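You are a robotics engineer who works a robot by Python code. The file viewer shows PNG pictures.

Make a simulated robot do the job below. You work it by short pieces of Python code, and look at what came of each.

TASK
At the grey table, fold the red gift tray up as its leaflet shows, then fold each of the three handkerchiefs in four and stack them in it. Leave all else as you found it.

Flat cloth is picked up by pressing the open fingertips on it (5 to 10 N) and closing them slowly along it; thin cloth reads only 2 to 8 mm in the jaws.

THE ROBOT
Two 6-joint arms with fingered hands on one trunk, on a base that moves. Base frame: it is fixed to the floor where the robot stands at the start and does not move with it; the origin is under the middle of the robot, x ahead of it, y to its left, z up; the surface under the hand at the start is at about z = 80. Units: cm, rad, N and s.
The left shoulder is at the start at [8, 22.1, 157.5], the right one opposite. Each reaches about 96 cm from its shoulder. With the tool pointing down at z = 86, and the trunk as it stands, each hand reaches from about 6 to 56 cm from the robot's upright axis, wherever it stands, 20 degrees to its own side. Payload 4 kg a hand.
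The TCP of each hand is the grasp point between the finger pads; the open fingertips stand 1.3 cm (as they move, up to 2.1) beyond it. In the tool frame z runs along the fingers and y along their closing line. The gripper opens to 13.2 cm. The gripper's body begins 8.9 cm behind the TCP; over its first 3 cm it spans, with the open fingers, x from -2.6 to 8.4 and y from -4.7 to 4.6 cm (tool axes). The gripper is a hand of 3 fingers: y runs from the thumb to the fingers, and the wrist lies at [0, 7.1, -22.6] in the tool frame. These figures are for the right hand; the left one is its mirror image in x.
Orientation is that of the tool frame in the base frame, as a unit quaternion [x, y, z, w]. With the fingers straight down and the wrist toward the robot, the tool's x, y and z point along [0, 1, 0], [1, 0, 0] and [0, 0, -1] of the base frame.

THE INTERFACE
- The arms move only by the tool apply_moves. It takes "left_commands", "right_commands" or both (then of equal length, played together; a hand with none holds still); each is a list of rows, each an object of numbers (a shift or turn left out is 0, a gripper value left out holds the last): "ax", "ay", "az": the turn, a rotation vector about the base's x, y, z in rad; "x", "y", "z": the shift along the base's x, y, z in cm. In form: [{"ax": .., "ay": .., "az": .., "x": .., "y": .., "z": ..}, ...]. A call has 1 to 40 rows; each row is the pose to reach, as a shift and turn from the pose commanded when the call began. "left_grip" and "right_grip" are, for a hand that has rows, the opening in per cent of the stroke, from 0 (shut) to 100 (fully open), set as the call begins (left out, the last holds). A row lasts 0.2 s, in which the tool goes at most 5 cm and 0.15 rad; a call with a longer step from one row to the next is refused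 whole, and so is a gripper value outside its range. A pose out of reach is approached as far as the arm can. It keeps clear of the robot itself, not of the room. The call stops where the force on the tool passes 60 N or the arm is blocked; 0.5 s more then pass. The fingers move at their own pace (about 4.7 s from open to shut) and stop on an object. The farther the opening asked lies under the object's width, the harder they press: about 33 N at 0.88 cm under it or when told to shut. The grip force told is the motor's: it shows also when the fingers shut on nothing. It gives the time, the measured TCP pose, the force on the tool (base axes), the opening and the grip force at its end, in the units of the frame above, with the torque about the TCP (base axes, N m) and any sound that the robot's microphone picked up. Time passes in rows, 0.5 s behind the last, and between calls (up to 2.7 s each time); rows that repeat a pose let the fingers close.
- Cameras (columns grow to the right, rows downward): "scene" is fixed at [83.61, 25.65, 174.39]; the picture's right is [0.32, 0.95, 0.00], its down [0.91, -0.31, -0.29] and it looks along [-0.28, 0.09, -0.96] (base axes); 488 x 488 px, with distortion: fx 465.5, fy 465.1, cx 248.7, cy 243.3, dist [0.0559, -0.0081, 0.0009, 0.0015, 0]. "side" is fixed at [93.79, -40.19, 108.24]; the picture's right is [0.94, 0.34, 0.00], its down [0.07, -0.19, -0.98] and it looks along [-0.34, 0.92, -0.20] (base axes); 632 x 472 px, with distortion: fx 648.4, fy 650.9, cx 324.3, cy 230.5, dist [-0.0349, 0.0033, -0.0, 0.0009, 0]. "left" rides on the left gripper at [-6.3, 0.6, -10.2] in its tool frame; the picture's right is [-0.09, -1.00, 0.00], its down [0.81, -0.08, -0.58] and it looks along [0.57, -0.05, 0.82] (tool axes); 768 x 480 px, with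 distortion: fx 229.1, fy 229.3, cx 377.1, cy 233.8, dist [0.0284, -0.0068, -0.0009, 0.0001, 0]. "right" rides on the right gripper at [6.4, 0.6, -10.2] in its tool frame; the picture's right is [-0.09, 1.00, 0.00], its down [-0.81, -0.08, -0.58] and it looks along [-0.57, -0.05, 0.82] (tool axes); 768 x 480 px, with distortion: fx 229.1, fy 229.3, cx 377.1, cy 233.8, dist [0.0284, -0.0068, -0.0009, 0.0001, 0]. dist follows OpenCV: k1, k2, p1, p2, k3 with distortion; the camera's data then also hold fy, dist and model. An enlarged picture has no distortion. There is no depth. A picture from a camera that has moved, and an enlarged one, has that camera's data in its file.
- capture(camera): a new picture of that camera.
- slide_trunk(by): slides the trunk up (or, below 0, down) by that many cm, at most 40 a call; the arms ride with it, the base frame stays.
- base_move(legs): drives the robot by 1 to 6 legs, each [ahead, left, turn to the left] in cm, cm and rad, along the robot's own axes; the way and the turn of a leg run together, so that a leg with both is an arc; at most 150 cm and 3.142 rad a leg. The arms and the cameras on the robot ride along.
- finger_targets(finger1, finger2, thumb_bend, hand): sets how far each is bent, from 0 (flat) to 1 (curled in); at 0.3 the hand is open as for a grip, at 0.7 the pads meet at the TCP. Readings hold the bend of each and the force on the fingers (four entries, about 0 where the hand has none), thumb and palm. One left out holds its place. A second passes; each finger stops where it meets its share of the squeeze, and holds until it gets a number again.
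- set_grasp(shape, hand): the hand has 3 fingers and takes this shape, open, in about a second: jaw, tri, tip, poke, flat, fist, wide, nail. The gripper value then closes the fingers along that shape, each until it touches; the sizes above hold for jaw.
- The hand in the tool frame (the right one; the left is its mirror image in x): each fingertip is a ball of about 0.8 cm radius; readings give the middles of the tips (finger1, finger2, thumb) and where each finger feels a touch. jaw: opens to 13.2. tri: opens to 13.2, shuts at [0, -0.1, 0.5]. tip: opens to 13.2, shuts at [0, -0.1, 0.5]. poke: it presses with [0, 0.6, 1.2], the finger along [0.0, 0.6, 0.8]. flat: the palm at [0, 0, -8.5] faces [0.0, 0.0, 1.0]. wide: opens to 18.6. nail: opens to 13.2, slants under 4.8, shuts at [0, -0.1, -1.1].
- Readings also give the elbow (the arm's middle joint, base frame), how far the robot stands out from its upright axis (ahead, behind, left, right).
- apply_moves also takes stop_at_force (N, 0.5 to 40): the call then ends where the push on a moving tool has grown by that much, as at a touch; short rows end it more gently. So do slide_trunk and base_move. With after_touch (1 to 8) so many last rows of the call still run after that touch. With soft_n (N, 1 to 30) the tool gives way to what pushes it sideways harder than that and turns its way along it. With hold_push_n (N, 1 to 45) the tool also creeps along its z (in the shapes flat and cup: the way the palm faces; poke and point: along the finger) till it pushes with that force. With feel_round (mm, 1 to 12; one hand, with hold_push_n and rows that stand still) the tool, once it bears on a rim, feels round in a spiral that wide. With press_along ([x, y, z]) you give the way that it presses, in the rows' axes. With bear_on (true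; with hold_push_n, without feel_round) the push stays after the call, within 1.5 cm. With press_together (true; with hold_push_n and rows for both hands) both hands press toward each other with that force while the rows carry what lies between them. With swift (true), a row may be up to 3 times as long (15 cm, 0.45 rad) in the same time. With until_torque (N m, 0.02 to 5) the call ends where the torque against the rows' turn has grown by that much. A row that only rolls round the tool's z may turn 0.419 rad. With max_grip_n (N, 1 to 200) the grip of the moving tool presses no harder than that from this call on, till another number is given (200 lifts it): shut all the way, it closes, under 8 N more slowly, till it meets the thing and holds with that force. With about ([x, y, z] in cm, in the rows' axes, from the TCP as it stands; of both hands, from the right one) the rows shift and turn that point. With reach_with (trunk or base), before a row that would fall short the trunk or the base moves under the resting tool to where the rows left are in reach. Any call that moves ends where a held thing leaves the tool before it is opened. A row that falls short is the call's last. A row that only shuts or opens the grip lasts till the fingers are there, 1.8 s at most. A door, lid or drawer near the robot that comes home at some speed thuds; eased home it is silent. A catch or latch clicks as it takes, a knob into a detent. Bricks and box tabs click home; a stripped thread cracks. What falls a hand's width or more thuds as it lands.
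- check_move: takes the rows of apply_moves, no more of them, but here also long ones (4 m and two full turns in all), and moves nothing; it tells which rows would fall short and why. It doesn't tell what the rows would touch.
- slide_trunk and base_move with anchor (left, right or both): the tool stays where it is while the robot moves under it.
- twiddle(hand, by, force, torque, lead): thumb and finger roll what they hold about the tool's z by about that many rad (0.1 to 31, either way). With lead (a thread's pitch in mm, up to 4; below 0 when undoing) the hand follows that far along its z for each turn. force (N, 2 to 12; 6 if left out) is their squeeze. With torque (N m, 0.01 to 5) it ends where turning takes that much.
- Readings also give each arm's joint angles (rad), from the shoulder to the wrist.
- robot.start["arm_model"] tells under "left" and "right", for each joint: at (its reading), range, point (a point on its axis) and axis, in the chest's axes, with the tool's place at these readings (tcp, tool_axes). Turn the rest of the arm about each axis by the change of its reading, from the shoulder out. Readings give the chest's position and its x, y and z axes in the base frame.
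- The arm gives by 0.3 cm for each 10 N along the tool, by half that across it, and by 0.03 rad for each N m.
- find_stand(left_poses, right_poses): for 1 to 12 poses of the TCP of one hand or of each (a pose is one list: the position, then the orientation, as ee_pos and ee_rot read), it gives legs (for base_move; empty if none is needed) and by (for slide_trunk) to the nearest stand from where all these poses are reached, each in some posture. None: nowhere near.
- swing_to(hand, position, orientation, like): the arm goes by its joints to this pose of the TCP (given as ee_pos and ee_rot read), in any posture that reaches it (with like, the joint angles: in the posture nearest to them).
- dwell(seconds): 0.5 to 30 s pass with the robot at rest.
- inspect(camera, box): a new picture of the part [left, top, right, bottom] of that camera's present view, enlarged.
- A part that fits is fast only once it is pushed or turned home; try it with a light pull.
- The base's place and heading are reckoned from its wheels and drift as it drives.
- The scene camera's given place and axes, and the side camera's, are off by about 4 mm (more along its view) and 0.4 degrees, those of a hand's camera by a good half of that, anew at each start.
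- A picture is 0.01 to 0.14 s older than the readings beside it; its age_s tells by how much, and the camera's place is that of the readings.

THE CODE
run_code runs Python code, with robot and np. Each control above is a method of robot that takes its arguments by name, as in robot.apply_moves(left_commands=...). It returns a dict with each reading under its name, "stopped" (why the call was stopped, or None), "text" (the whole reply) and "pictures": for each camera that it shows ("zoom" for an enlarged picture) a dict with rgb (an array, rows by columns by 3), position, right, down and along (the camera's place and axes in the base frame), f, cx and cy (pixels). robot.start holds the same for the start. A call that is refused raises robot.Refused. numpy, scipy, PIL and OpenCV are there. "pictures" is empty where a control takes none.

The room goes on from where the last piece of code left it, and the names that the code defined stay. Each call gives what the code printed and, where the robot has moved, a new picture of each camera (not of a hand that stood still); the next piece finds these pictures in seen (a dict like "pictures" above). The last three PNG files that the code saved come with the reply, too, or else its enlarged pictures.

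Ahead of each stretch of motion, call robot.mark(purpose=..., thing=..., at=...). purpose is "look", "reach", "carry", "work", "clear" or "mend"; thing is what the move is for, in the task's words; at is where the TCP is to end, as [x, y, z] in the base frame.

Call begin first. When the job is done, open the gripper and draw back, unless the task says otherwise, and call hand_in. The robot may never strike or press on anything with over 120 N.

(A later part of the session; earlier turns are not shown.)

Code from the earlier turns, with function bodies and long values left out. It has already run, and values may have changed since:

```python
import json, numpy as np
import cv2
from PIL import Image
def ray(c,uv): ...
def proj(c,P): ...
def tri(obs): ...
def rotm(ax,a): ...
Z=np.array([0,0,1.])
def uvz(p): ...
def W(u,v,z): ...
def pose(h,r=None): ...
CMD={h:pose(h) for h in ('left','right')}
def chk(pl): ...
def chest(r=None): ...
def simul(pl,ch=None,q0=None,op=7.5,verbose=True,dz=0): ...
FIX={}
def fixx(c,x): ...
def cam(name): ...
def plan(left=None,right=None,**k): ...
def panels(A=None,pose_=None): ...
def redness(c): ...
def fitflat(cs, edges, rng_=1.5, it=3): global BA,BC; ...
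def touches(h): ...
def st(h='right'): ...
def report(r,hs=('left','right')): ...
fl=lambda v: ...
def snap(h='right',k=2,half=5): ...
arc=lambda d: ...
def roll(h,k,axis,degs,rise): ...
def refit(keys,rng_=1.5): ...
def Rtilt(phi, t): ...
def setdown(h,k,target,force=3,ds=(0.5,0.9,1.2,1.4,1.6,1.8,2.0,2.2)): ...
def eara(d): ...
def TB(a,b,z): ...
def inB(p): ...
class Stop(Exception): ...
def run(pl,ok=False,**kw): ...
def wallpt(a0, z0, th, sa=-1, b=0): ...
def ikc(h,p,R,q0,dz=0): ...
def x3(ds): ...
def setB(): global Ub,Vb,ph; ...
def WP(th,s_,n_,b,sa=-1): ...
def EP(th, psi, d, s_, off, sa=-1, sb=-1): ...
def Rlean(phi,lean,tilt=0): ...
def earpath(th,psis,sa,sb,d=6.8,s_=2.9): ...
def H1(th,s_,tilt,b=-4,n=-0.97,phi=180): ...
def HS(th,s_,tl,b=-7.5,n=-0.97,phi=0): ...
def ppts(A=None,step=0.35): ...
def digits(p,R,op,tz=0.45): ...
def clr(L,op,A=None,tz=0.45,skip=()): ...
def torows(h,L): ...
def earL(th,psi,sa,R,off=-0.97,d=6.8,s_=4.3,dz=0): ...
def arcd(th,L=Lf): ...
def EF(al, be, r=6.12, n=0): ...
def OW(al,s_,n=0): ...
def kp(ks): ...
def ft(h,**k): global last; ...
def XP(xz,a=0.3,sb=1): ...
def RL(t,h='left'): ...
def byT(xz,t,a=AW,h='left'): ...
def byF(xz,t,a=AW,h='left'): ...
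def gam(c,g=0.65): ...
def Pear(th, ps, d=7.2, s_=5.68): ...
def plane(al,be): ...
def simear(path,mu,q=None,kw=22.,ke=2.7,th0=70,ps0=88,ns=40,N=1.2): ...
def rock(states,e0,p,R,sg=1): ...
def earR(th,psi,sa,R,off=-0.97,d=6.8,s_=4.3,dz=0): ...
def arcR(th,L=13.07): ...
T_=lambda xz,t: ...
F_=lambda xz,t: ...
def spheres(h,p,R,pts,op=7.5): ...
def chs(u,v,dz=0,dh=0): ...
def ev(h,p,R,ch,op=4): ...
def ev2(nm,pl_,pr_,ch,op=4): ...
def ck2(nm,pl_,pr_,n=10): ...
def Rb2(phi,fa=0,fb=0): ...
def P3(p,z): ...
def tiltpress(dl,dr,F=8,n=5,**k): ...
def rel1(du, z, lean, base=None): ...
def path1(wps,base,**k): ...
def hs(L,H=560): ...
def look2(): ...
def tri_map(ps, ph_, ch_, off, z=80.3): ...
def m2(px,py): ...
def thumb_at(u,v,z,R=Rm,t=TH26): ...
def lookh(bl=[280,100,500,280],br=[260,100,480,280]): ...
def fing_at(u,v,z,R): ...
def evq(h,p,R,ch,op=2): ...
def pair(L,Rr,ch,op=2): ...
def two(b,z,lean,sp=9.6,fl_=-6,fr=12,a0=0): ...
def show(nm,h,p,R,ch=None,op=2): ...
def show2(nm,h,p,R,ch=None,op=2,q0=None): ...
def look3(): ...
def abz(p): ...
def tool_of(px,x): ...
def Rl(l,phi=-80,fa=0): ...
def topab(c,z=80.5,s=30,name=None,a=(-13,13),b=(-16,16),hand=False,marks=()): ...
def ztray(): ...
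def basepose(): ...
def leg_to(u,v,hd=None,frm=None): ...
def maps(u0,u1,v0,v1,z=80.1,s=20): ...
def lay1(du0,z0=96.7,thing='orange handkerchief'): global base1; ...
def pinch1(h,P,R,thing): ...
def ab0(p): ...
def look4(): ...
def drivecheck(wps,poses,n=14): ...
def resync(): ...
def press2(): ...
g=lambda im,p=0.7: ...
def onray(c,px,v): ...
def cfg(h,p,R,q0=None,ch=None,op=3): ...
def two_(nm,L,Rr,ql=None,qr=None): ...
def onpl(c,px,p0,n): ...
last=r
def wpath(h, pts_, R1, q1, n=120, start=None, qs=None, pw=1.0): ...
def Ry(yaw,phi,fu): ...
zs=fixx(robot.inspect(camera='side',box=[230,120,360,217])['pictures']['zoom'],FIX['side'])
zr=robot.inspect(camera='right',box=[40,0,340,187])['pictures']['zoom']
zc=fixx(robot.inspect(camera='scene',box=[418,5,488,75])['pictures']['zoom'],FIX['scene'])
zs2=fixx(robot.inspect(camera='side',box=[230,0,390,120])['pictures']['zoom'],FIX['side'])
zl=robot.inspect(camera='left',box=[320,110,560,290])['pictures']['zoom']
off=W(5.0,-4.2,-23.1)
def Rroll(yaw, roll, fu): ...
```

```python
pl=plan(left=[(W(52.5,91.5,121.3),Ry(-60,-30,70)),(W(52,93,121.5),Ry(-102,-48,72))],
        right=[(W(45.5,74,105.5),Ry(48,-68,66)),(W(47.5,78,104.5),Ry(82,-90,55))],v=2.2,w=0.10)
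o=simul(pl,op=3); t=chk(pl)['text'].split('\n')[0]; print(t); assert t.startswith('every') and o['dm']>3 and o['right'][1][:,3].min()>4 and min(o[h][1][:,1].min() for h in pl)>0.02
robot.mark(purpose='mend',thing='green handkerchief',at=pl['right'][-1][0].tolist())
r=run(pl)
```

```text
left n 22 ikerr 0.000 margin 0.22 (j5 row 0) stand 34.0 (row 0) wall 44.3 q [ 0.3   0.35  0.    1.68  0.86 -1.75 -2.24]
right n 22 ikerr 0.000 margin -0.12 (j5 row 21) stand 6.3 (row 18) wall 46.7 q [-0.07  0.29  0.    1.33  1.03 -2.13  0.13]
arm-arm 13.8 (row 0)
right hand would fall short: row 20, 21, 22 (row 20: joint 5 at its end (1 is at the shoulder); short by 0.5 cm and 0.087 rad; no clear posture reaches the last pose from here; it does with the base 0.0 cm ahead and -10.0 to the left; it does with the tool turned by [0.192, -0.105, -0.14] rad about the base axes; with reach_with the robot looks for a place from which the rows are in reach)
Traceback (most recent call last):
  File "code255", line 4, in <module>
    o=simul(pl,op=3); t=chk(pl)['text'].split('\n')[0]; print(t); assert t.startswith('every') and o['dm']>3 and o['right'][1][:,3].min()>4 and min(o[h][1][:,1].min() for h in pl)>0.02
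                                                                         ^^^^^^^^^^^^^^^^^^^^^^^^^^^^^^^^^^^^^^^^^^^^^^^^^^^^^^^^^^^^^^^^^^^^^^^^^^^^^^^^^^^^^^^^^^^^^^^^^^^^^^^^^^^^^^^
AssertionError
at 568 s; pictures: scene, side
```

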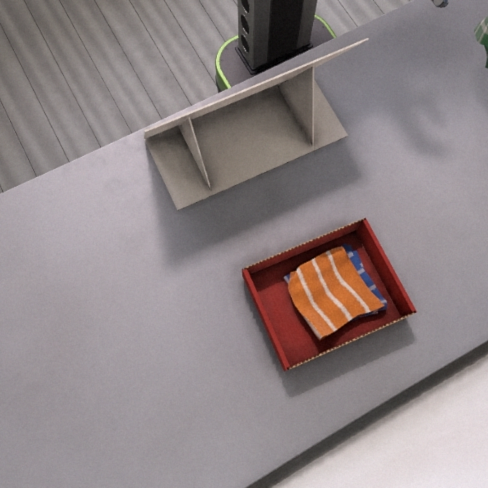

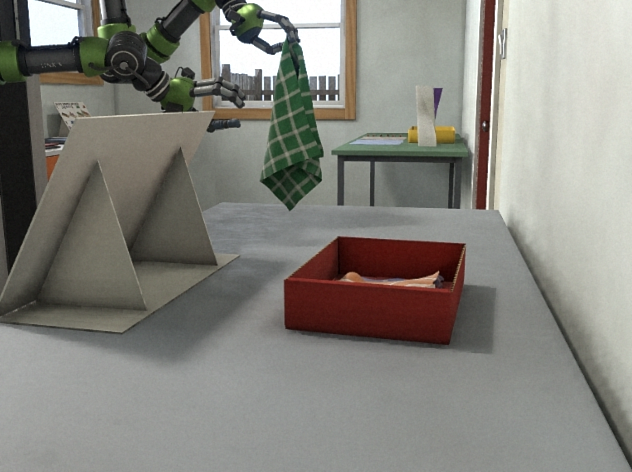

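```python
pl=plan(left=[(W(52.5,93.5,121.3),Ry(-62,-30,70)),(W(52,97,121.5),Ry(-110,-52,72))],
        right=[(W(44.5,76,105.5),Ry(44,-68,66)),(W(45.5,83,104),Ry(73,-90,56))],v=2.2,w=0.10)
o=simul(pl,op=3); t=chk(pl)['text'].split('\n')[0]; print(t); assert t.startswith('every') and o['dm']>3 and o['right'][1][:,3].min()>4 and min(o[h][1][:,1].min() for h in pl)>0.02
robot.mark(purpose='mend',thing='green handkerchief',at=pl['right'][-1][0].tolist())
r=run(pl)
```

```text
left n 23 ikerr 0.000 margin 0.18 (j5 row 22) stand 34.1 (row 0) wall 42.8 q [ 0.36  0.45  0.    1.53  0.94 -1.83 -2.45]
right n 23 ikerr 0.000 margin 0.10 (j5 row 22) stand 7.6 (row 21) wall 51.8 q [-0.18  0.16  0.    1.48  1.1  -1.91  0.28]
arm-arm 13.8 (row 0)
every row is in reach
t 573.6 stopped: 
left uvz [ 52.03  97.15 121.45] F(uvz) [ 2.37 -1.54 -0.2 ] open 0.0 gf 15.1 ff [0.0, 0.1, 0.0, 0.1, 0.1, 0.1] dev [ 0.03  0.15 -0.05]
right uvz [ 45.53  83.03 104.02] F(uvz) [2.87 0.71 1.5 ] open 4.35 gf 0.0 ff [0.1, 0.0, 0.0, 0.0, 0.0, 0.0] dev [0.03 0.03 0.02]
   stops so far : 1, the hardest at 71 N
at 574 s; pictures: scene, right, left, side
```

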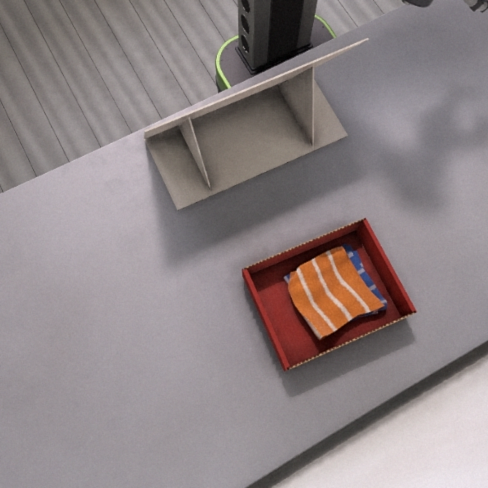

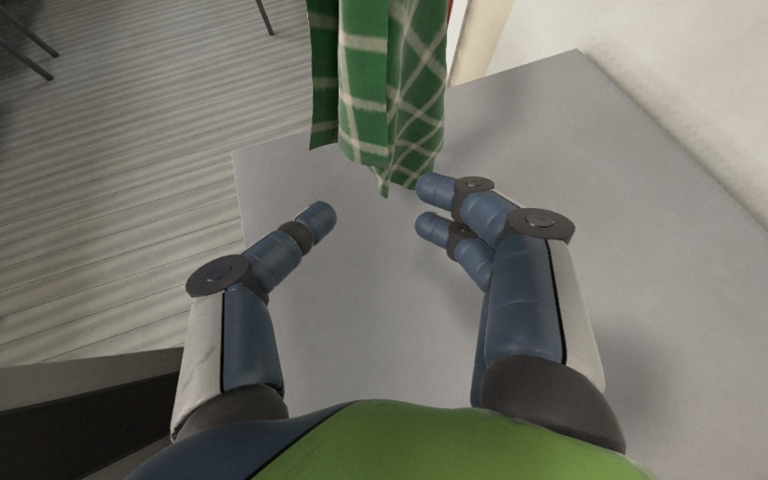

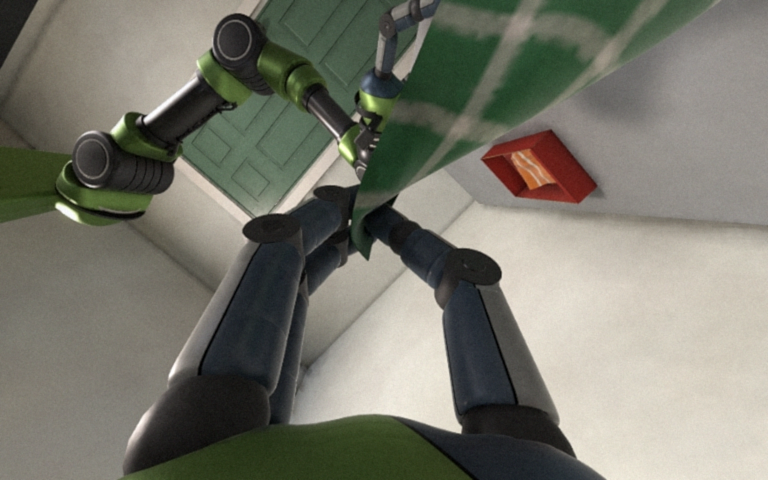

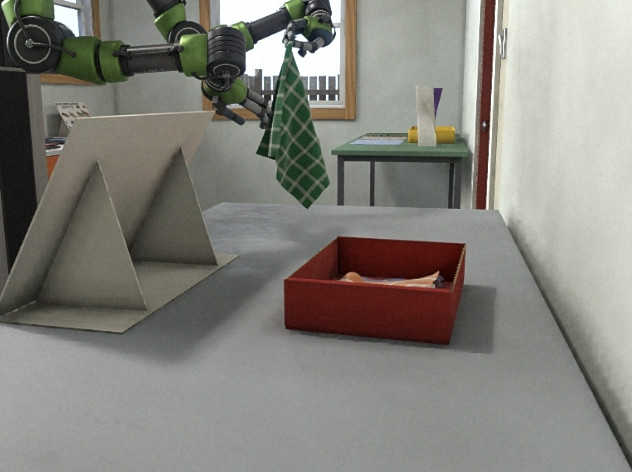

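```python
zs=fixx(robot.inspect(camera='side',box=[220,100,340,190])['pictures']['zoom'],FIX['side']); Image.fromarray(cv2.resize(g(zs['rgb']),None,fx=2,fy=2,interpolation=cv2.INTER_CUBIC)).save('b.png')
zr=robot.inspect(camera='right',box=[220,20,520,220])['pictures']['zoom']; Image.fromarray(cv2.resize(g(zr['rgb']),None,fx=2,fy=2,interpolation=cv2.INTER_CUBIC)).save('a.png')
cR=cam('right'); cS=cam('side')
```

```text
at 578 s; pictures: b.png, a.png
```

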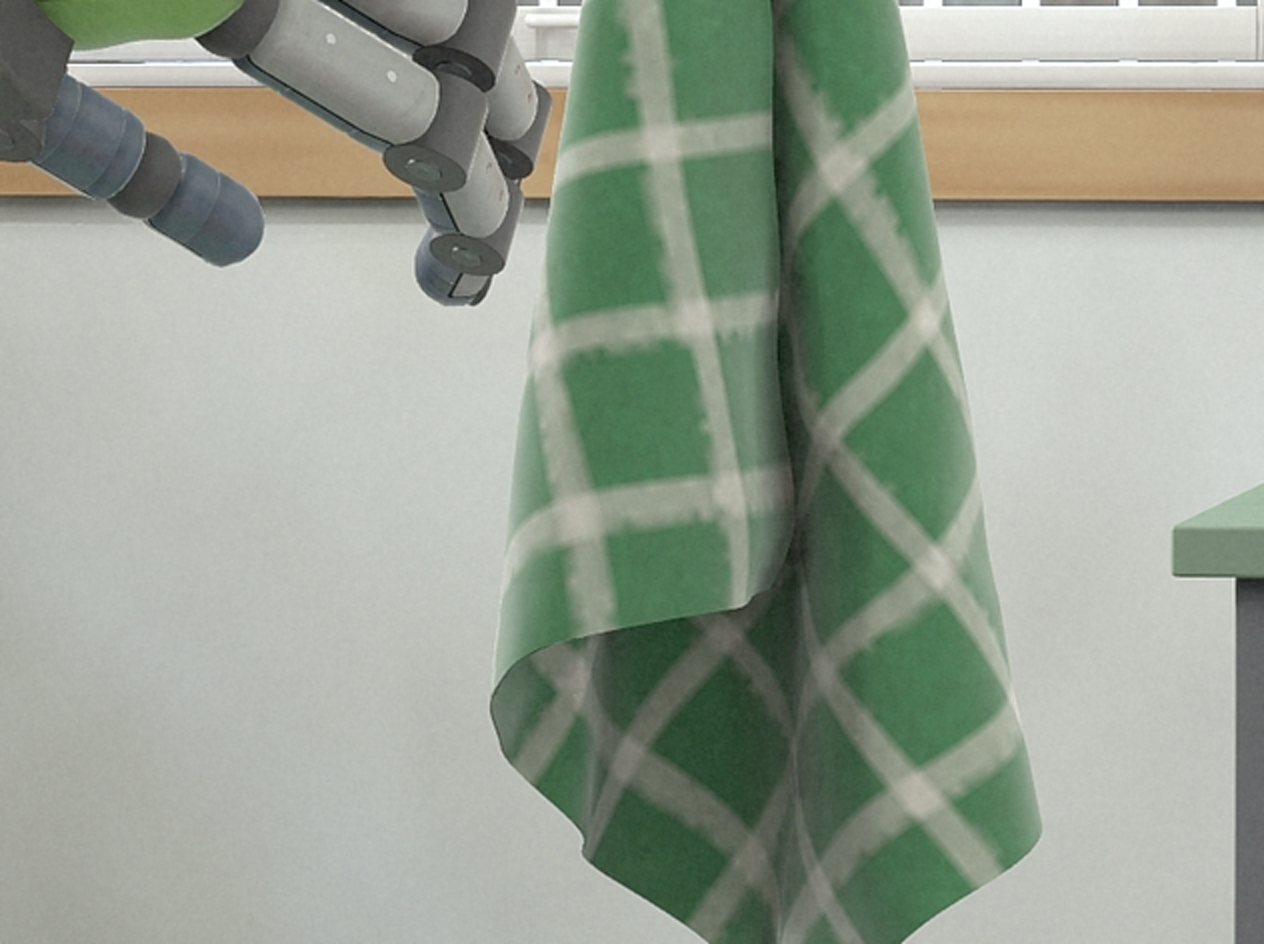

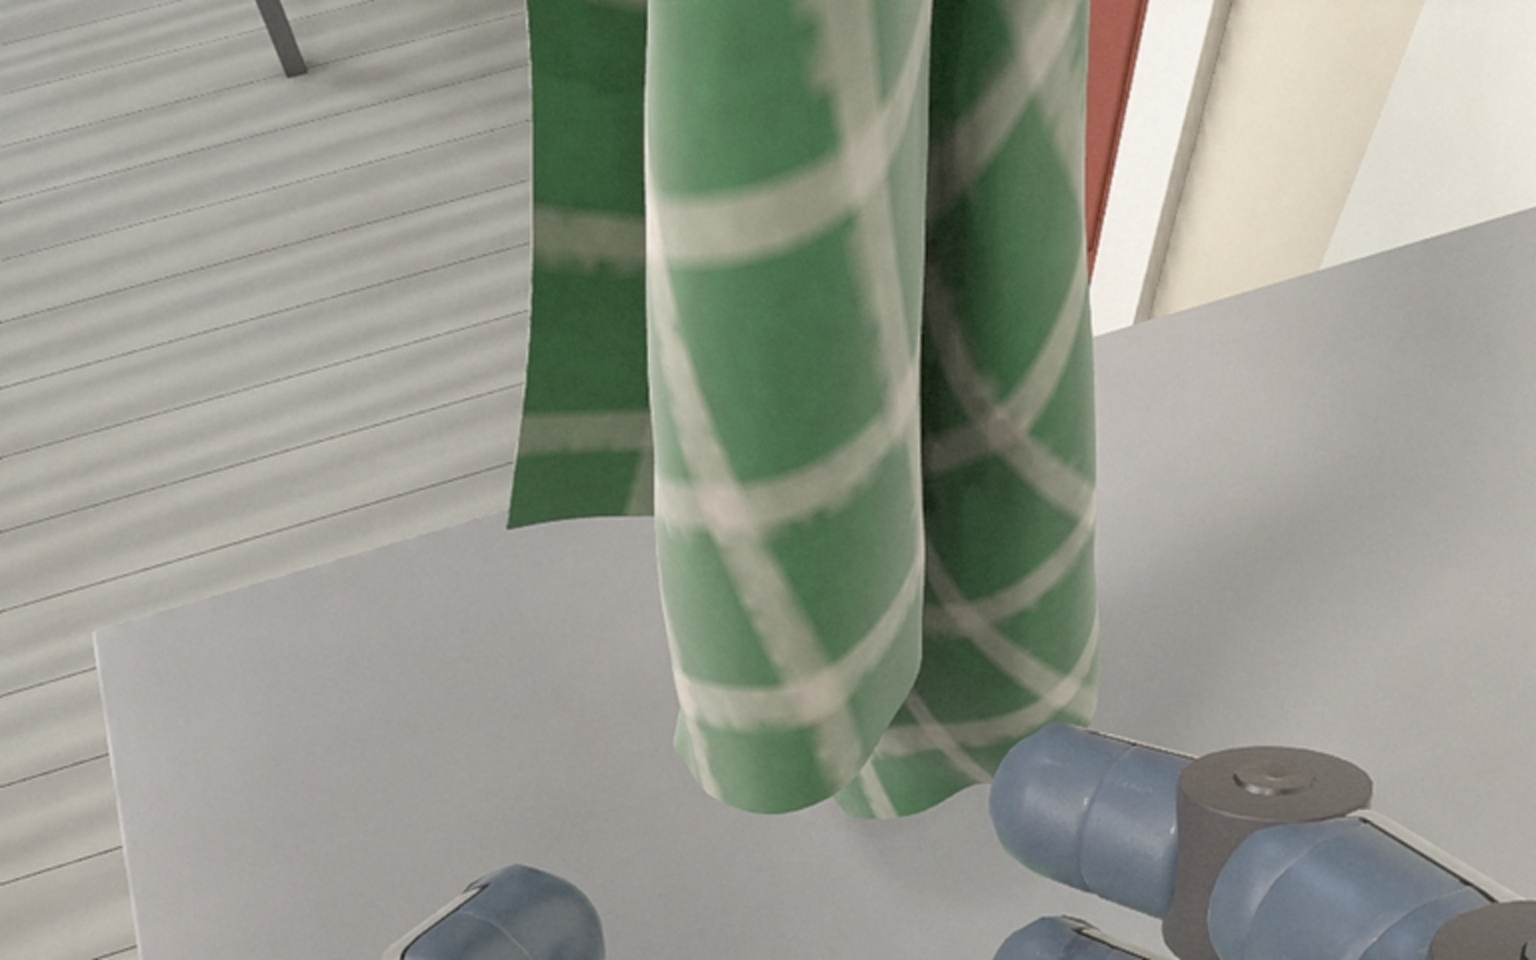

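```python
def onsph(c,px,p0,rad):
    o=np.array(c['position']); d=ray(c,[px])[0]; b=(p0-o)@d; disc=b*b-((p0-o)@(p0-o)-rad*rad); return o+d*(b+np.sqrt(disc)),o+d*(b-np.sqrt(disc))
pLt=pose('left')[0]
for nm,px,rad in (('C2',(510/2,527/2),25.8),('s1',(522/2,432/2),23.6),('s2',(533/2,232/2),19.75)):
    a,b=onsph(zr,px,pLt,rad); print(nm,uvz(a).round(1),uvz(b).round(1),proj(zs,[a])*2)
for nm,a,b in [('t1',(583,515),(820,690)),('t2',(543,350),(725,505)),('t3',(693,318),(900,420)),('t4',(663,140),(868,165))]:
    p,e=tri([(zs,np.array(a)/2),(zr,np.array(b)/2)]); print(nm,uvz(p).round(1),np.round(e,2))
Image.fromarray(cv2.resize(g(cR['rgb'][:260,200:560]),None,fx=3,fy=3,interpolation=cv2.INTER_CUBIC)).save('a.png')
cL=cam('left'); Image.fromarray(g(cL['rgb'])).save('c.png')
z3=robot.inspect(camera='side',box=[180,0,380,220])['pictures']['zoom']; Image.fromarray(cv2.resize(g(z3['rgb']),None,fx=2,fy=2,interpolation=cv2.INTER_CUBIC)).save('b.png')
```

```text
C2 [44.2 97.8 96.9] [ 44.4  72.5 120.4] [[452.21 508.89]]
s1 [45.  97.8 98.9] [ 44.2  75.2 117.5] [[485.84 420.3 ]]
s2 [ 46.2  97.5 102.6] [ 44.6  80.7 113.4] [[527.98 260.14]]
t1 [48.8 91.3 97.2] [0.12 0.12]
t2 [ 47.7  92.7 100.8] [0.05 0.05]
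t3 [ 51.   92.8 101.4] [0.22 0.22]
t4 [ 50.4  93.  105.3] [0.17 0.17]
at 581 s; pictures: a.png, c.png, b.png
```

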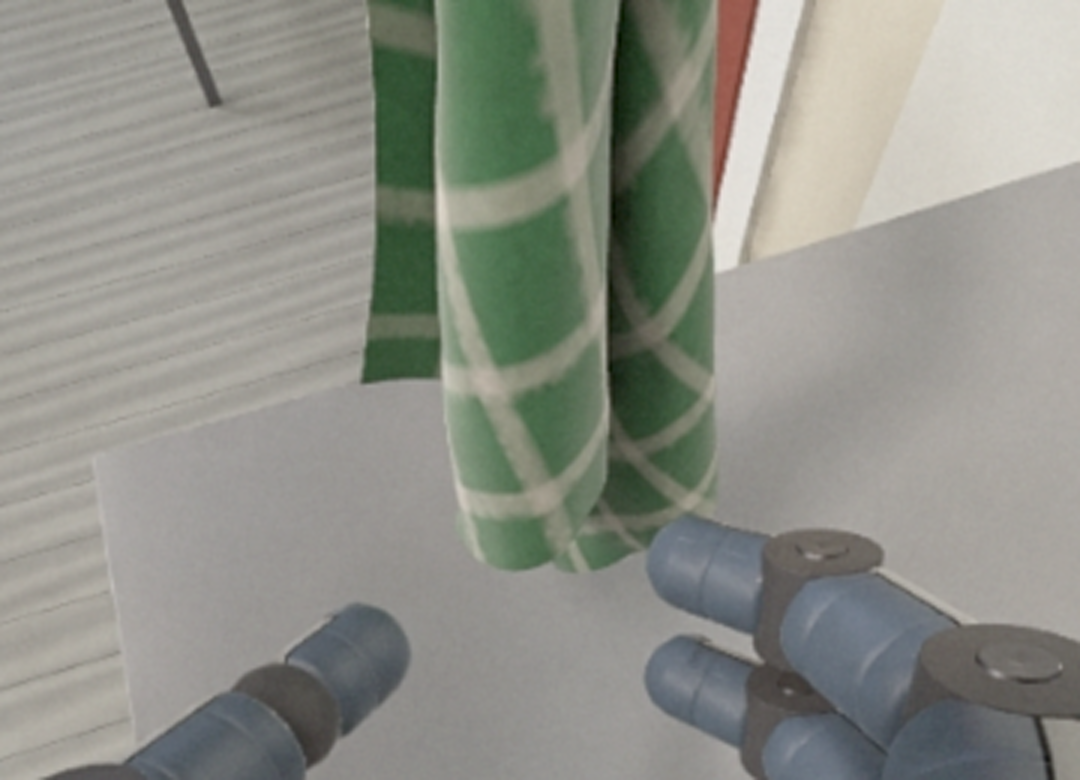

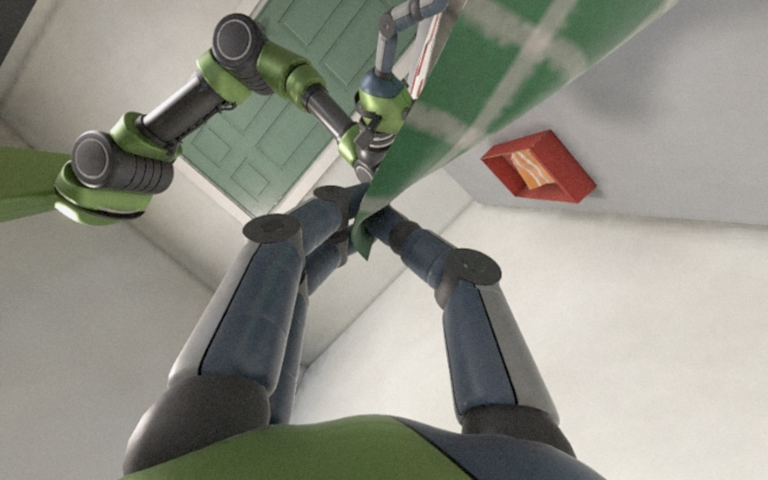

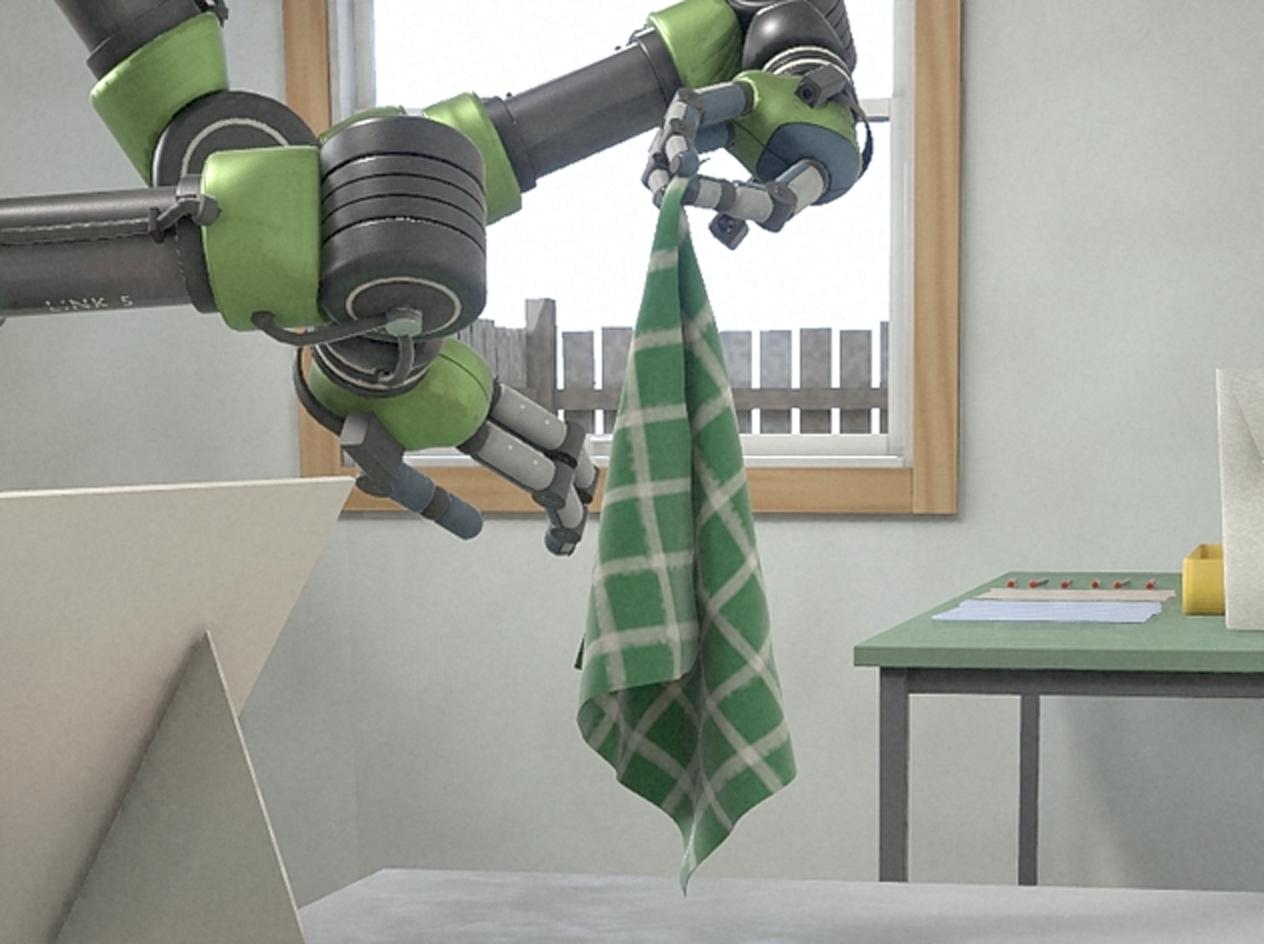

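```python
r=robot.dwell(seconds=4); last=r
zs=fixx(robot.inspect(camera='side',box=[220,100,340,190])['pictures']['zoom'],FIX['side']); Image.fromarray(cv2.resize(g(zs['rgb']),None,fx=2,fy=2,interpolation=cv2.INTER_CUBIC)).save('b.png')
zr=robot.inspect(camera='right',box=[220,20,520,220])['pictures']['zoom']; Image.fromarray(cv2.resize(g(zr['rgb']),None,fx=2,fy=2,interpolation=cv2.INTER_CUBIC)).save('a.png')
```

```text
at 589 s; pictures: scene, side, b.png, a.png
```

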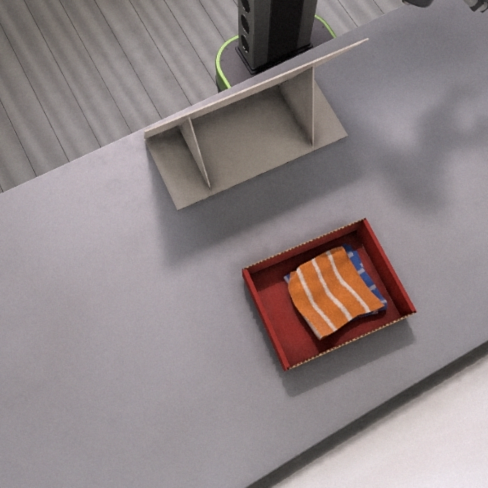

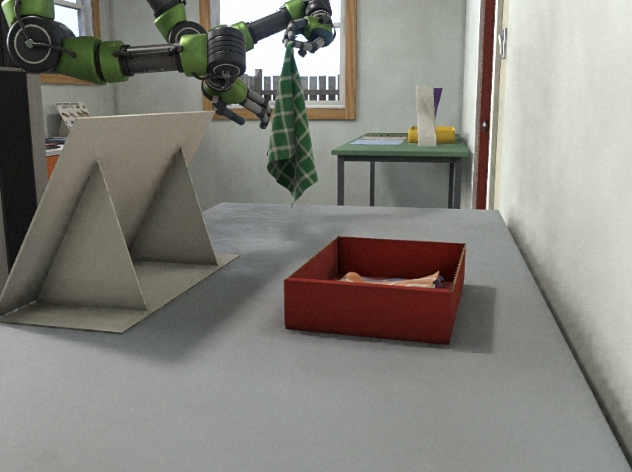

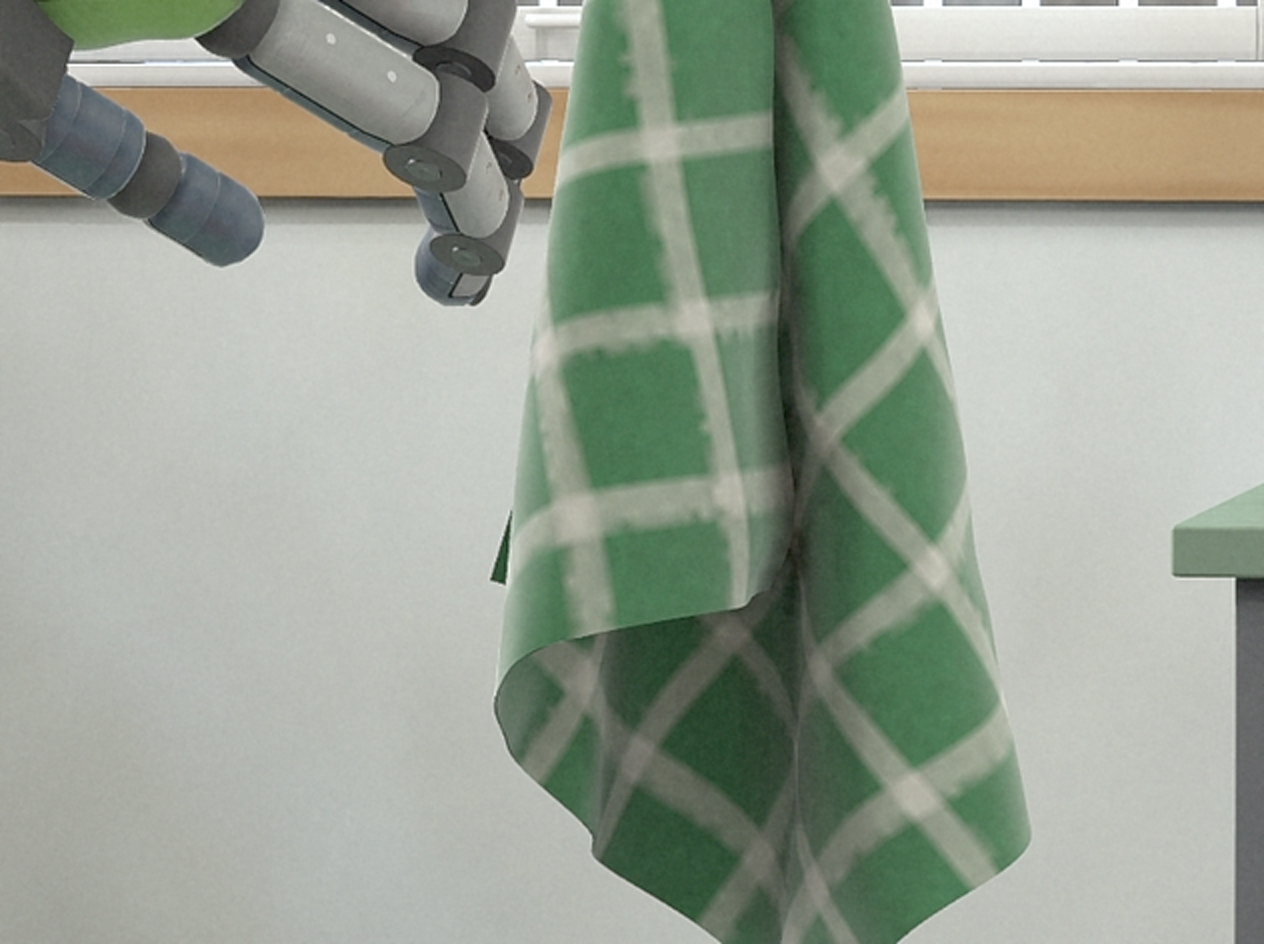

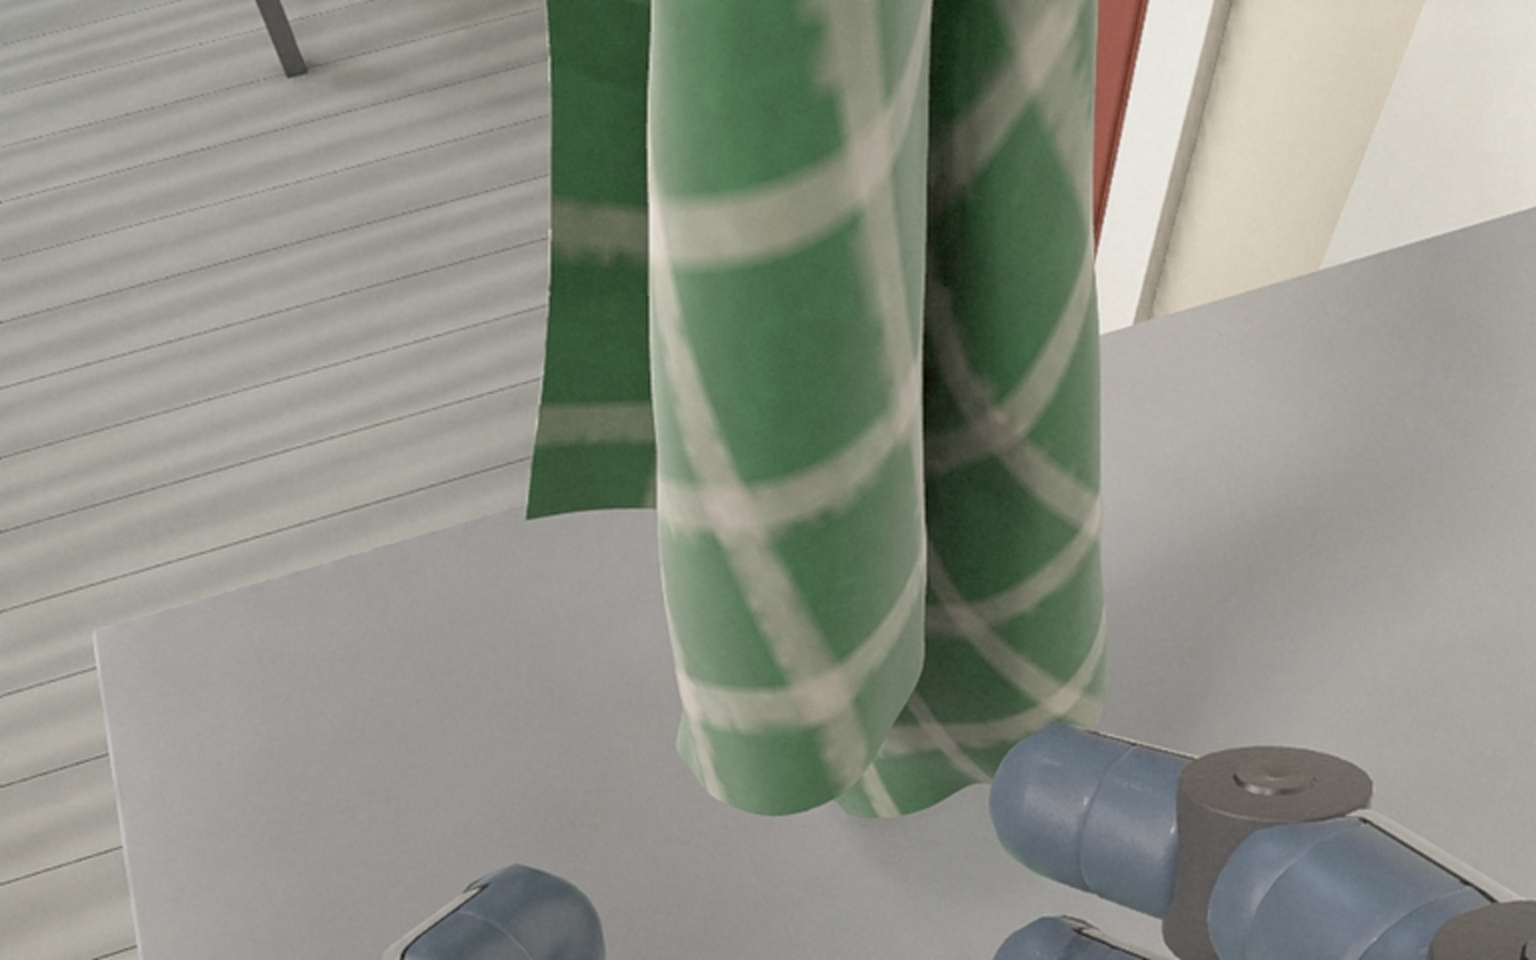

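```python
C2,e=tri([(zs,np.array((491,580))/2),(zr,np.array((527,519))/2)]); print(uvz(C2).round(1),e,np.linalg.norm(C2-pLt))
for nm,px,rad in (('bottom edge',(655,508),None),):
    o=np.array(zr['position']); d=ray(zr,[np.array(px)/2])[0]
    for t in np.arange(26,36,1.0):
        p=o+d*t; print(t,uvz(p).round(1),'dC2 %.1f'%np.linalg.norm(p-C2),'dL %.1f'%np.linalg.norm(p-pLt))
for yaw in (10,25,40):
  for fr in (55,70):
    Rr=Ry(yaw,-90,fr); pg=C2+W(2.6*np.cos(np.radians(yaw)),2.6*np.sin(np.radians(yaw)),1.2)
    _,q=two_('yaw%d fr%d'%(yaw,fr),CMD['left'],(pg,Rr)); two_('   pre',CMD['left'],(pg-7*Rr[:,2],Rr))
```

```text
[44.6 99.8 95.1] [0.03259162039311769, 0.032591620393117714] 27.53055513229785
26.0 [47.2 96.9 97. ] dC2 4.3 dL 24.9
27.0 [47.3 97.7 96.3] dC2 3.6 dL 25.6
28.0 [47.4 98.4 95.6] dC2 3.2 dL 26.3
29.0 [47.5 99.1 94.9] dC2 3.0 dL 27.0
30.0 [47.6 99.8 94.3] dC2 3.1 dL 27.7
31.0 [ 47.7 100.5  93.6] dC2 3.6 dL 28.4
32.0 [ 47.8 101.2  92.9] dC2 4.2 dL 29.2
33.0 [ 47.9 102.   92.2] dC2 4.9 dL 29.9
34.0 [ 48.  102.7  91.5] dC2 5.8 dL 30.7
35.0 [ 48.1 103.4  90.8] dC2 6.6 dL 31.5
yaw10 fr55 e0.00 mg 0.18(j5) cl 42 tb 37 q[ 0.4  0.4  0.   1.5  0.9 -1.8 -2.5] | e0.00 mg 0.94(j0) cl 30 tb 14 q[-0.9  0.2  0.   1.3  0.2 -0.3  1.8] aa 10.6
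   pre e0.00 mg 0.18(j5) cl 42 tb 37 q[ 0.4  0.4  0.   1.5  0.9 -1.8 -2.5] | e0.00 mg 0.84(j0) cl 32 tb 18 q[-1.   0.   0.   1.5 -0.1 -0.5  2. ] aa 7.4
yaw10 fr70 e0.00 mg 0.18(j5) cl 42 tb 37 q[ 0.4  0.4  0.   1.5  0.9 -1.8 -2.5] | e0.00 mg 0.90(j0) cl 30 tb 14 q[-1.   0.2  0.   1.1  1.2  0.   0.6] aa 13.9
   pre e0.00 mg 0.18(j5) cl 42 tb 37 q[ 0.4  0.4  0.   1.5  0.9 -1.8 -2.5] | e0.00 mg 0.11(j6) cl 32 tb 17 q[-1.1  0.   0.   1.4 -1.1 -0.2  2.9] aa 10.7
yaw25 fr55 e0.00 mg 0.18(j5) cl 42 tb 37 q[ 0.4  0.4  0.   1.5  0.9 -1.8 -2.5] | e0.00 mg 1.05(j0) cl 27 tb 14 q[-0.8  0.1  0.   1.3  0.8 -0.5  1. ] aa 12.7
   pre e0.00 mg 0.18(j5) cl 42 tb 37 q[ 0.4  0.4  0.   1.5  0.9 -1.8 -2.5] | e0.00 mg 0.97(j3) cl 29 tb 18 q[-0.9 -0.   0.   1.6  0.6 -0.6  1.3] aa 10.9
yaw25 fr70 e0.00 mg 0.18(j5) cl 42 tb 37 q[ 0.4  0.4  0.   1.5  0.9 -1.8 -2.5] | e0.00 mg 1.02(j0) cl 26 tb 14 q[-0.8  0.1  0.   1.2  1.6 -0.3  0.1] aa 15.4
   pre e0.00 mg 0.18(j5) cl 42 tb 37 q[ 0.4  0.4  0.   1.5  0.9 -1.8 -2.5] | e0.00 mg 0.95(j0) cl 28 tb 17 q[-0.9 -0.1  0.   1.4  1.2 -0.3  0.5] aa 12.5
yaw40 fr55 e0.00 mg 0.18(j5) cl 42 tb 37 q[ 0.4  0.4  0.   1.5  0.9 -1.8 -2.5] | e0.00 mg 1.15(j0) cl 24 tb 14 q[-0.7  0.2  0.   1.2  1.1 -0.8  0.6] aa 12.5
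   pre e0.00 mg 0.18(j5) cl 42 tb 37 q[ 0.4  0.4  0.   1.5  0.9 -1.8 -2.5] | e0.00 mg 0.99(j3) cl 24 tb 18 q[-0.7 -0.   0.   1.6  0.9 -0.9  0.8] aa 12.0
yaw40 fr70 e0.00 mg 0.18(j5) cl 42 tb 37 q[ 0.4  0.4  0.   1.5  0.9 -1.8 -2.5] | e0.00 mg 1.08(j3) cl 22 tb 14 q[-0.7  0.1  0.   1.1  1.5 -0.7  0.1] aa 15.0
   pre e0.00 mg 0.18(j5) cl 42 tb 37 q[ 0.4  0.4  0.   1.5  0.9 -1.8 -2.5] | e0.00 mg 1.08(j1) cl 22 tb 17 q[-0.7 -0.1  0.   1.4  1.4 -0.7  0.2] aa 14.9
at 589 s; pictures: none, as the robot has not moved
```

```python
Rg2=Ry(18,-90,68); pg=W(46.7,99.3,96.8); pre=pg-6.3*Rg2[:,2]
pl=plan(right=[(W(39.5,88,102),Ry(46,-90,61)),(W(39,95.5,100),Ry(24,-90,66)),(pre,Rg2)],v=2.6,w=0.11)
o=simul(pl,op=3); t=chk(pl)['text'].split('\n')[0]; print(t); assert t.startswith('every') and o['dm']>3 and o['right'][1][:,3].min()>4 and min(o[h][1][:,1].min() for h in pl)>0.02
robot.mark(purpose='mend',thing='green handkerchief',at=pl['right'][-1][0].tolist())
r=run(pl,right_grip=25)
zs=fixx(robot.inspect(camera='side',box=[220,100,340,190])['pictures']['zoom'],FIX['side']); Image.fromarray(cv2.resize(g(zs['rgb']),None,fx=2,fy=2,interpolation=cv2.INTER_CUBIC)).save('b.png')
zr=robot.inspect(camera='right',box=[230,50,530,250])['pictures']['zoom']; Image.fromarray(cv2.resize(g(zr['rgb']),None,fx=2,fy=2,interpolation=cv2.INTER_CUBIC)).save('a.png')
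print(proj(zr,[C2,pg])*2, proj(zs,[C2,pg])*2)
```

```text
right n 11 ikerr 0.000 margin 0.16 (j5 row 0) stand 7.8 (row 0) wall 53.3 q [-0.98 -0.07  0.    1.48  0.51 -0.18  1.27]
arm-arm 11.9 (row 9)
every row is in reach
t 594.8 stopped: 
right uvz [41.19 97.58 99.16] F(uvz) [ 1.42 -1.17  2.5 ] open 3.24 gf 0.0 ff [0.1, 0.0, 0.0, 0.1, 0.1, 0.0] dev [ 0.09 -0.02  0.02]
   stops so far : 1, the hardest at 71 N
[[692.75 779.26]
 [752.86 607.56]] [[492.32 579.56]
 [574.02 508.09]]
at 596 s; pictures: scene, right, side, b.png, a.png
```

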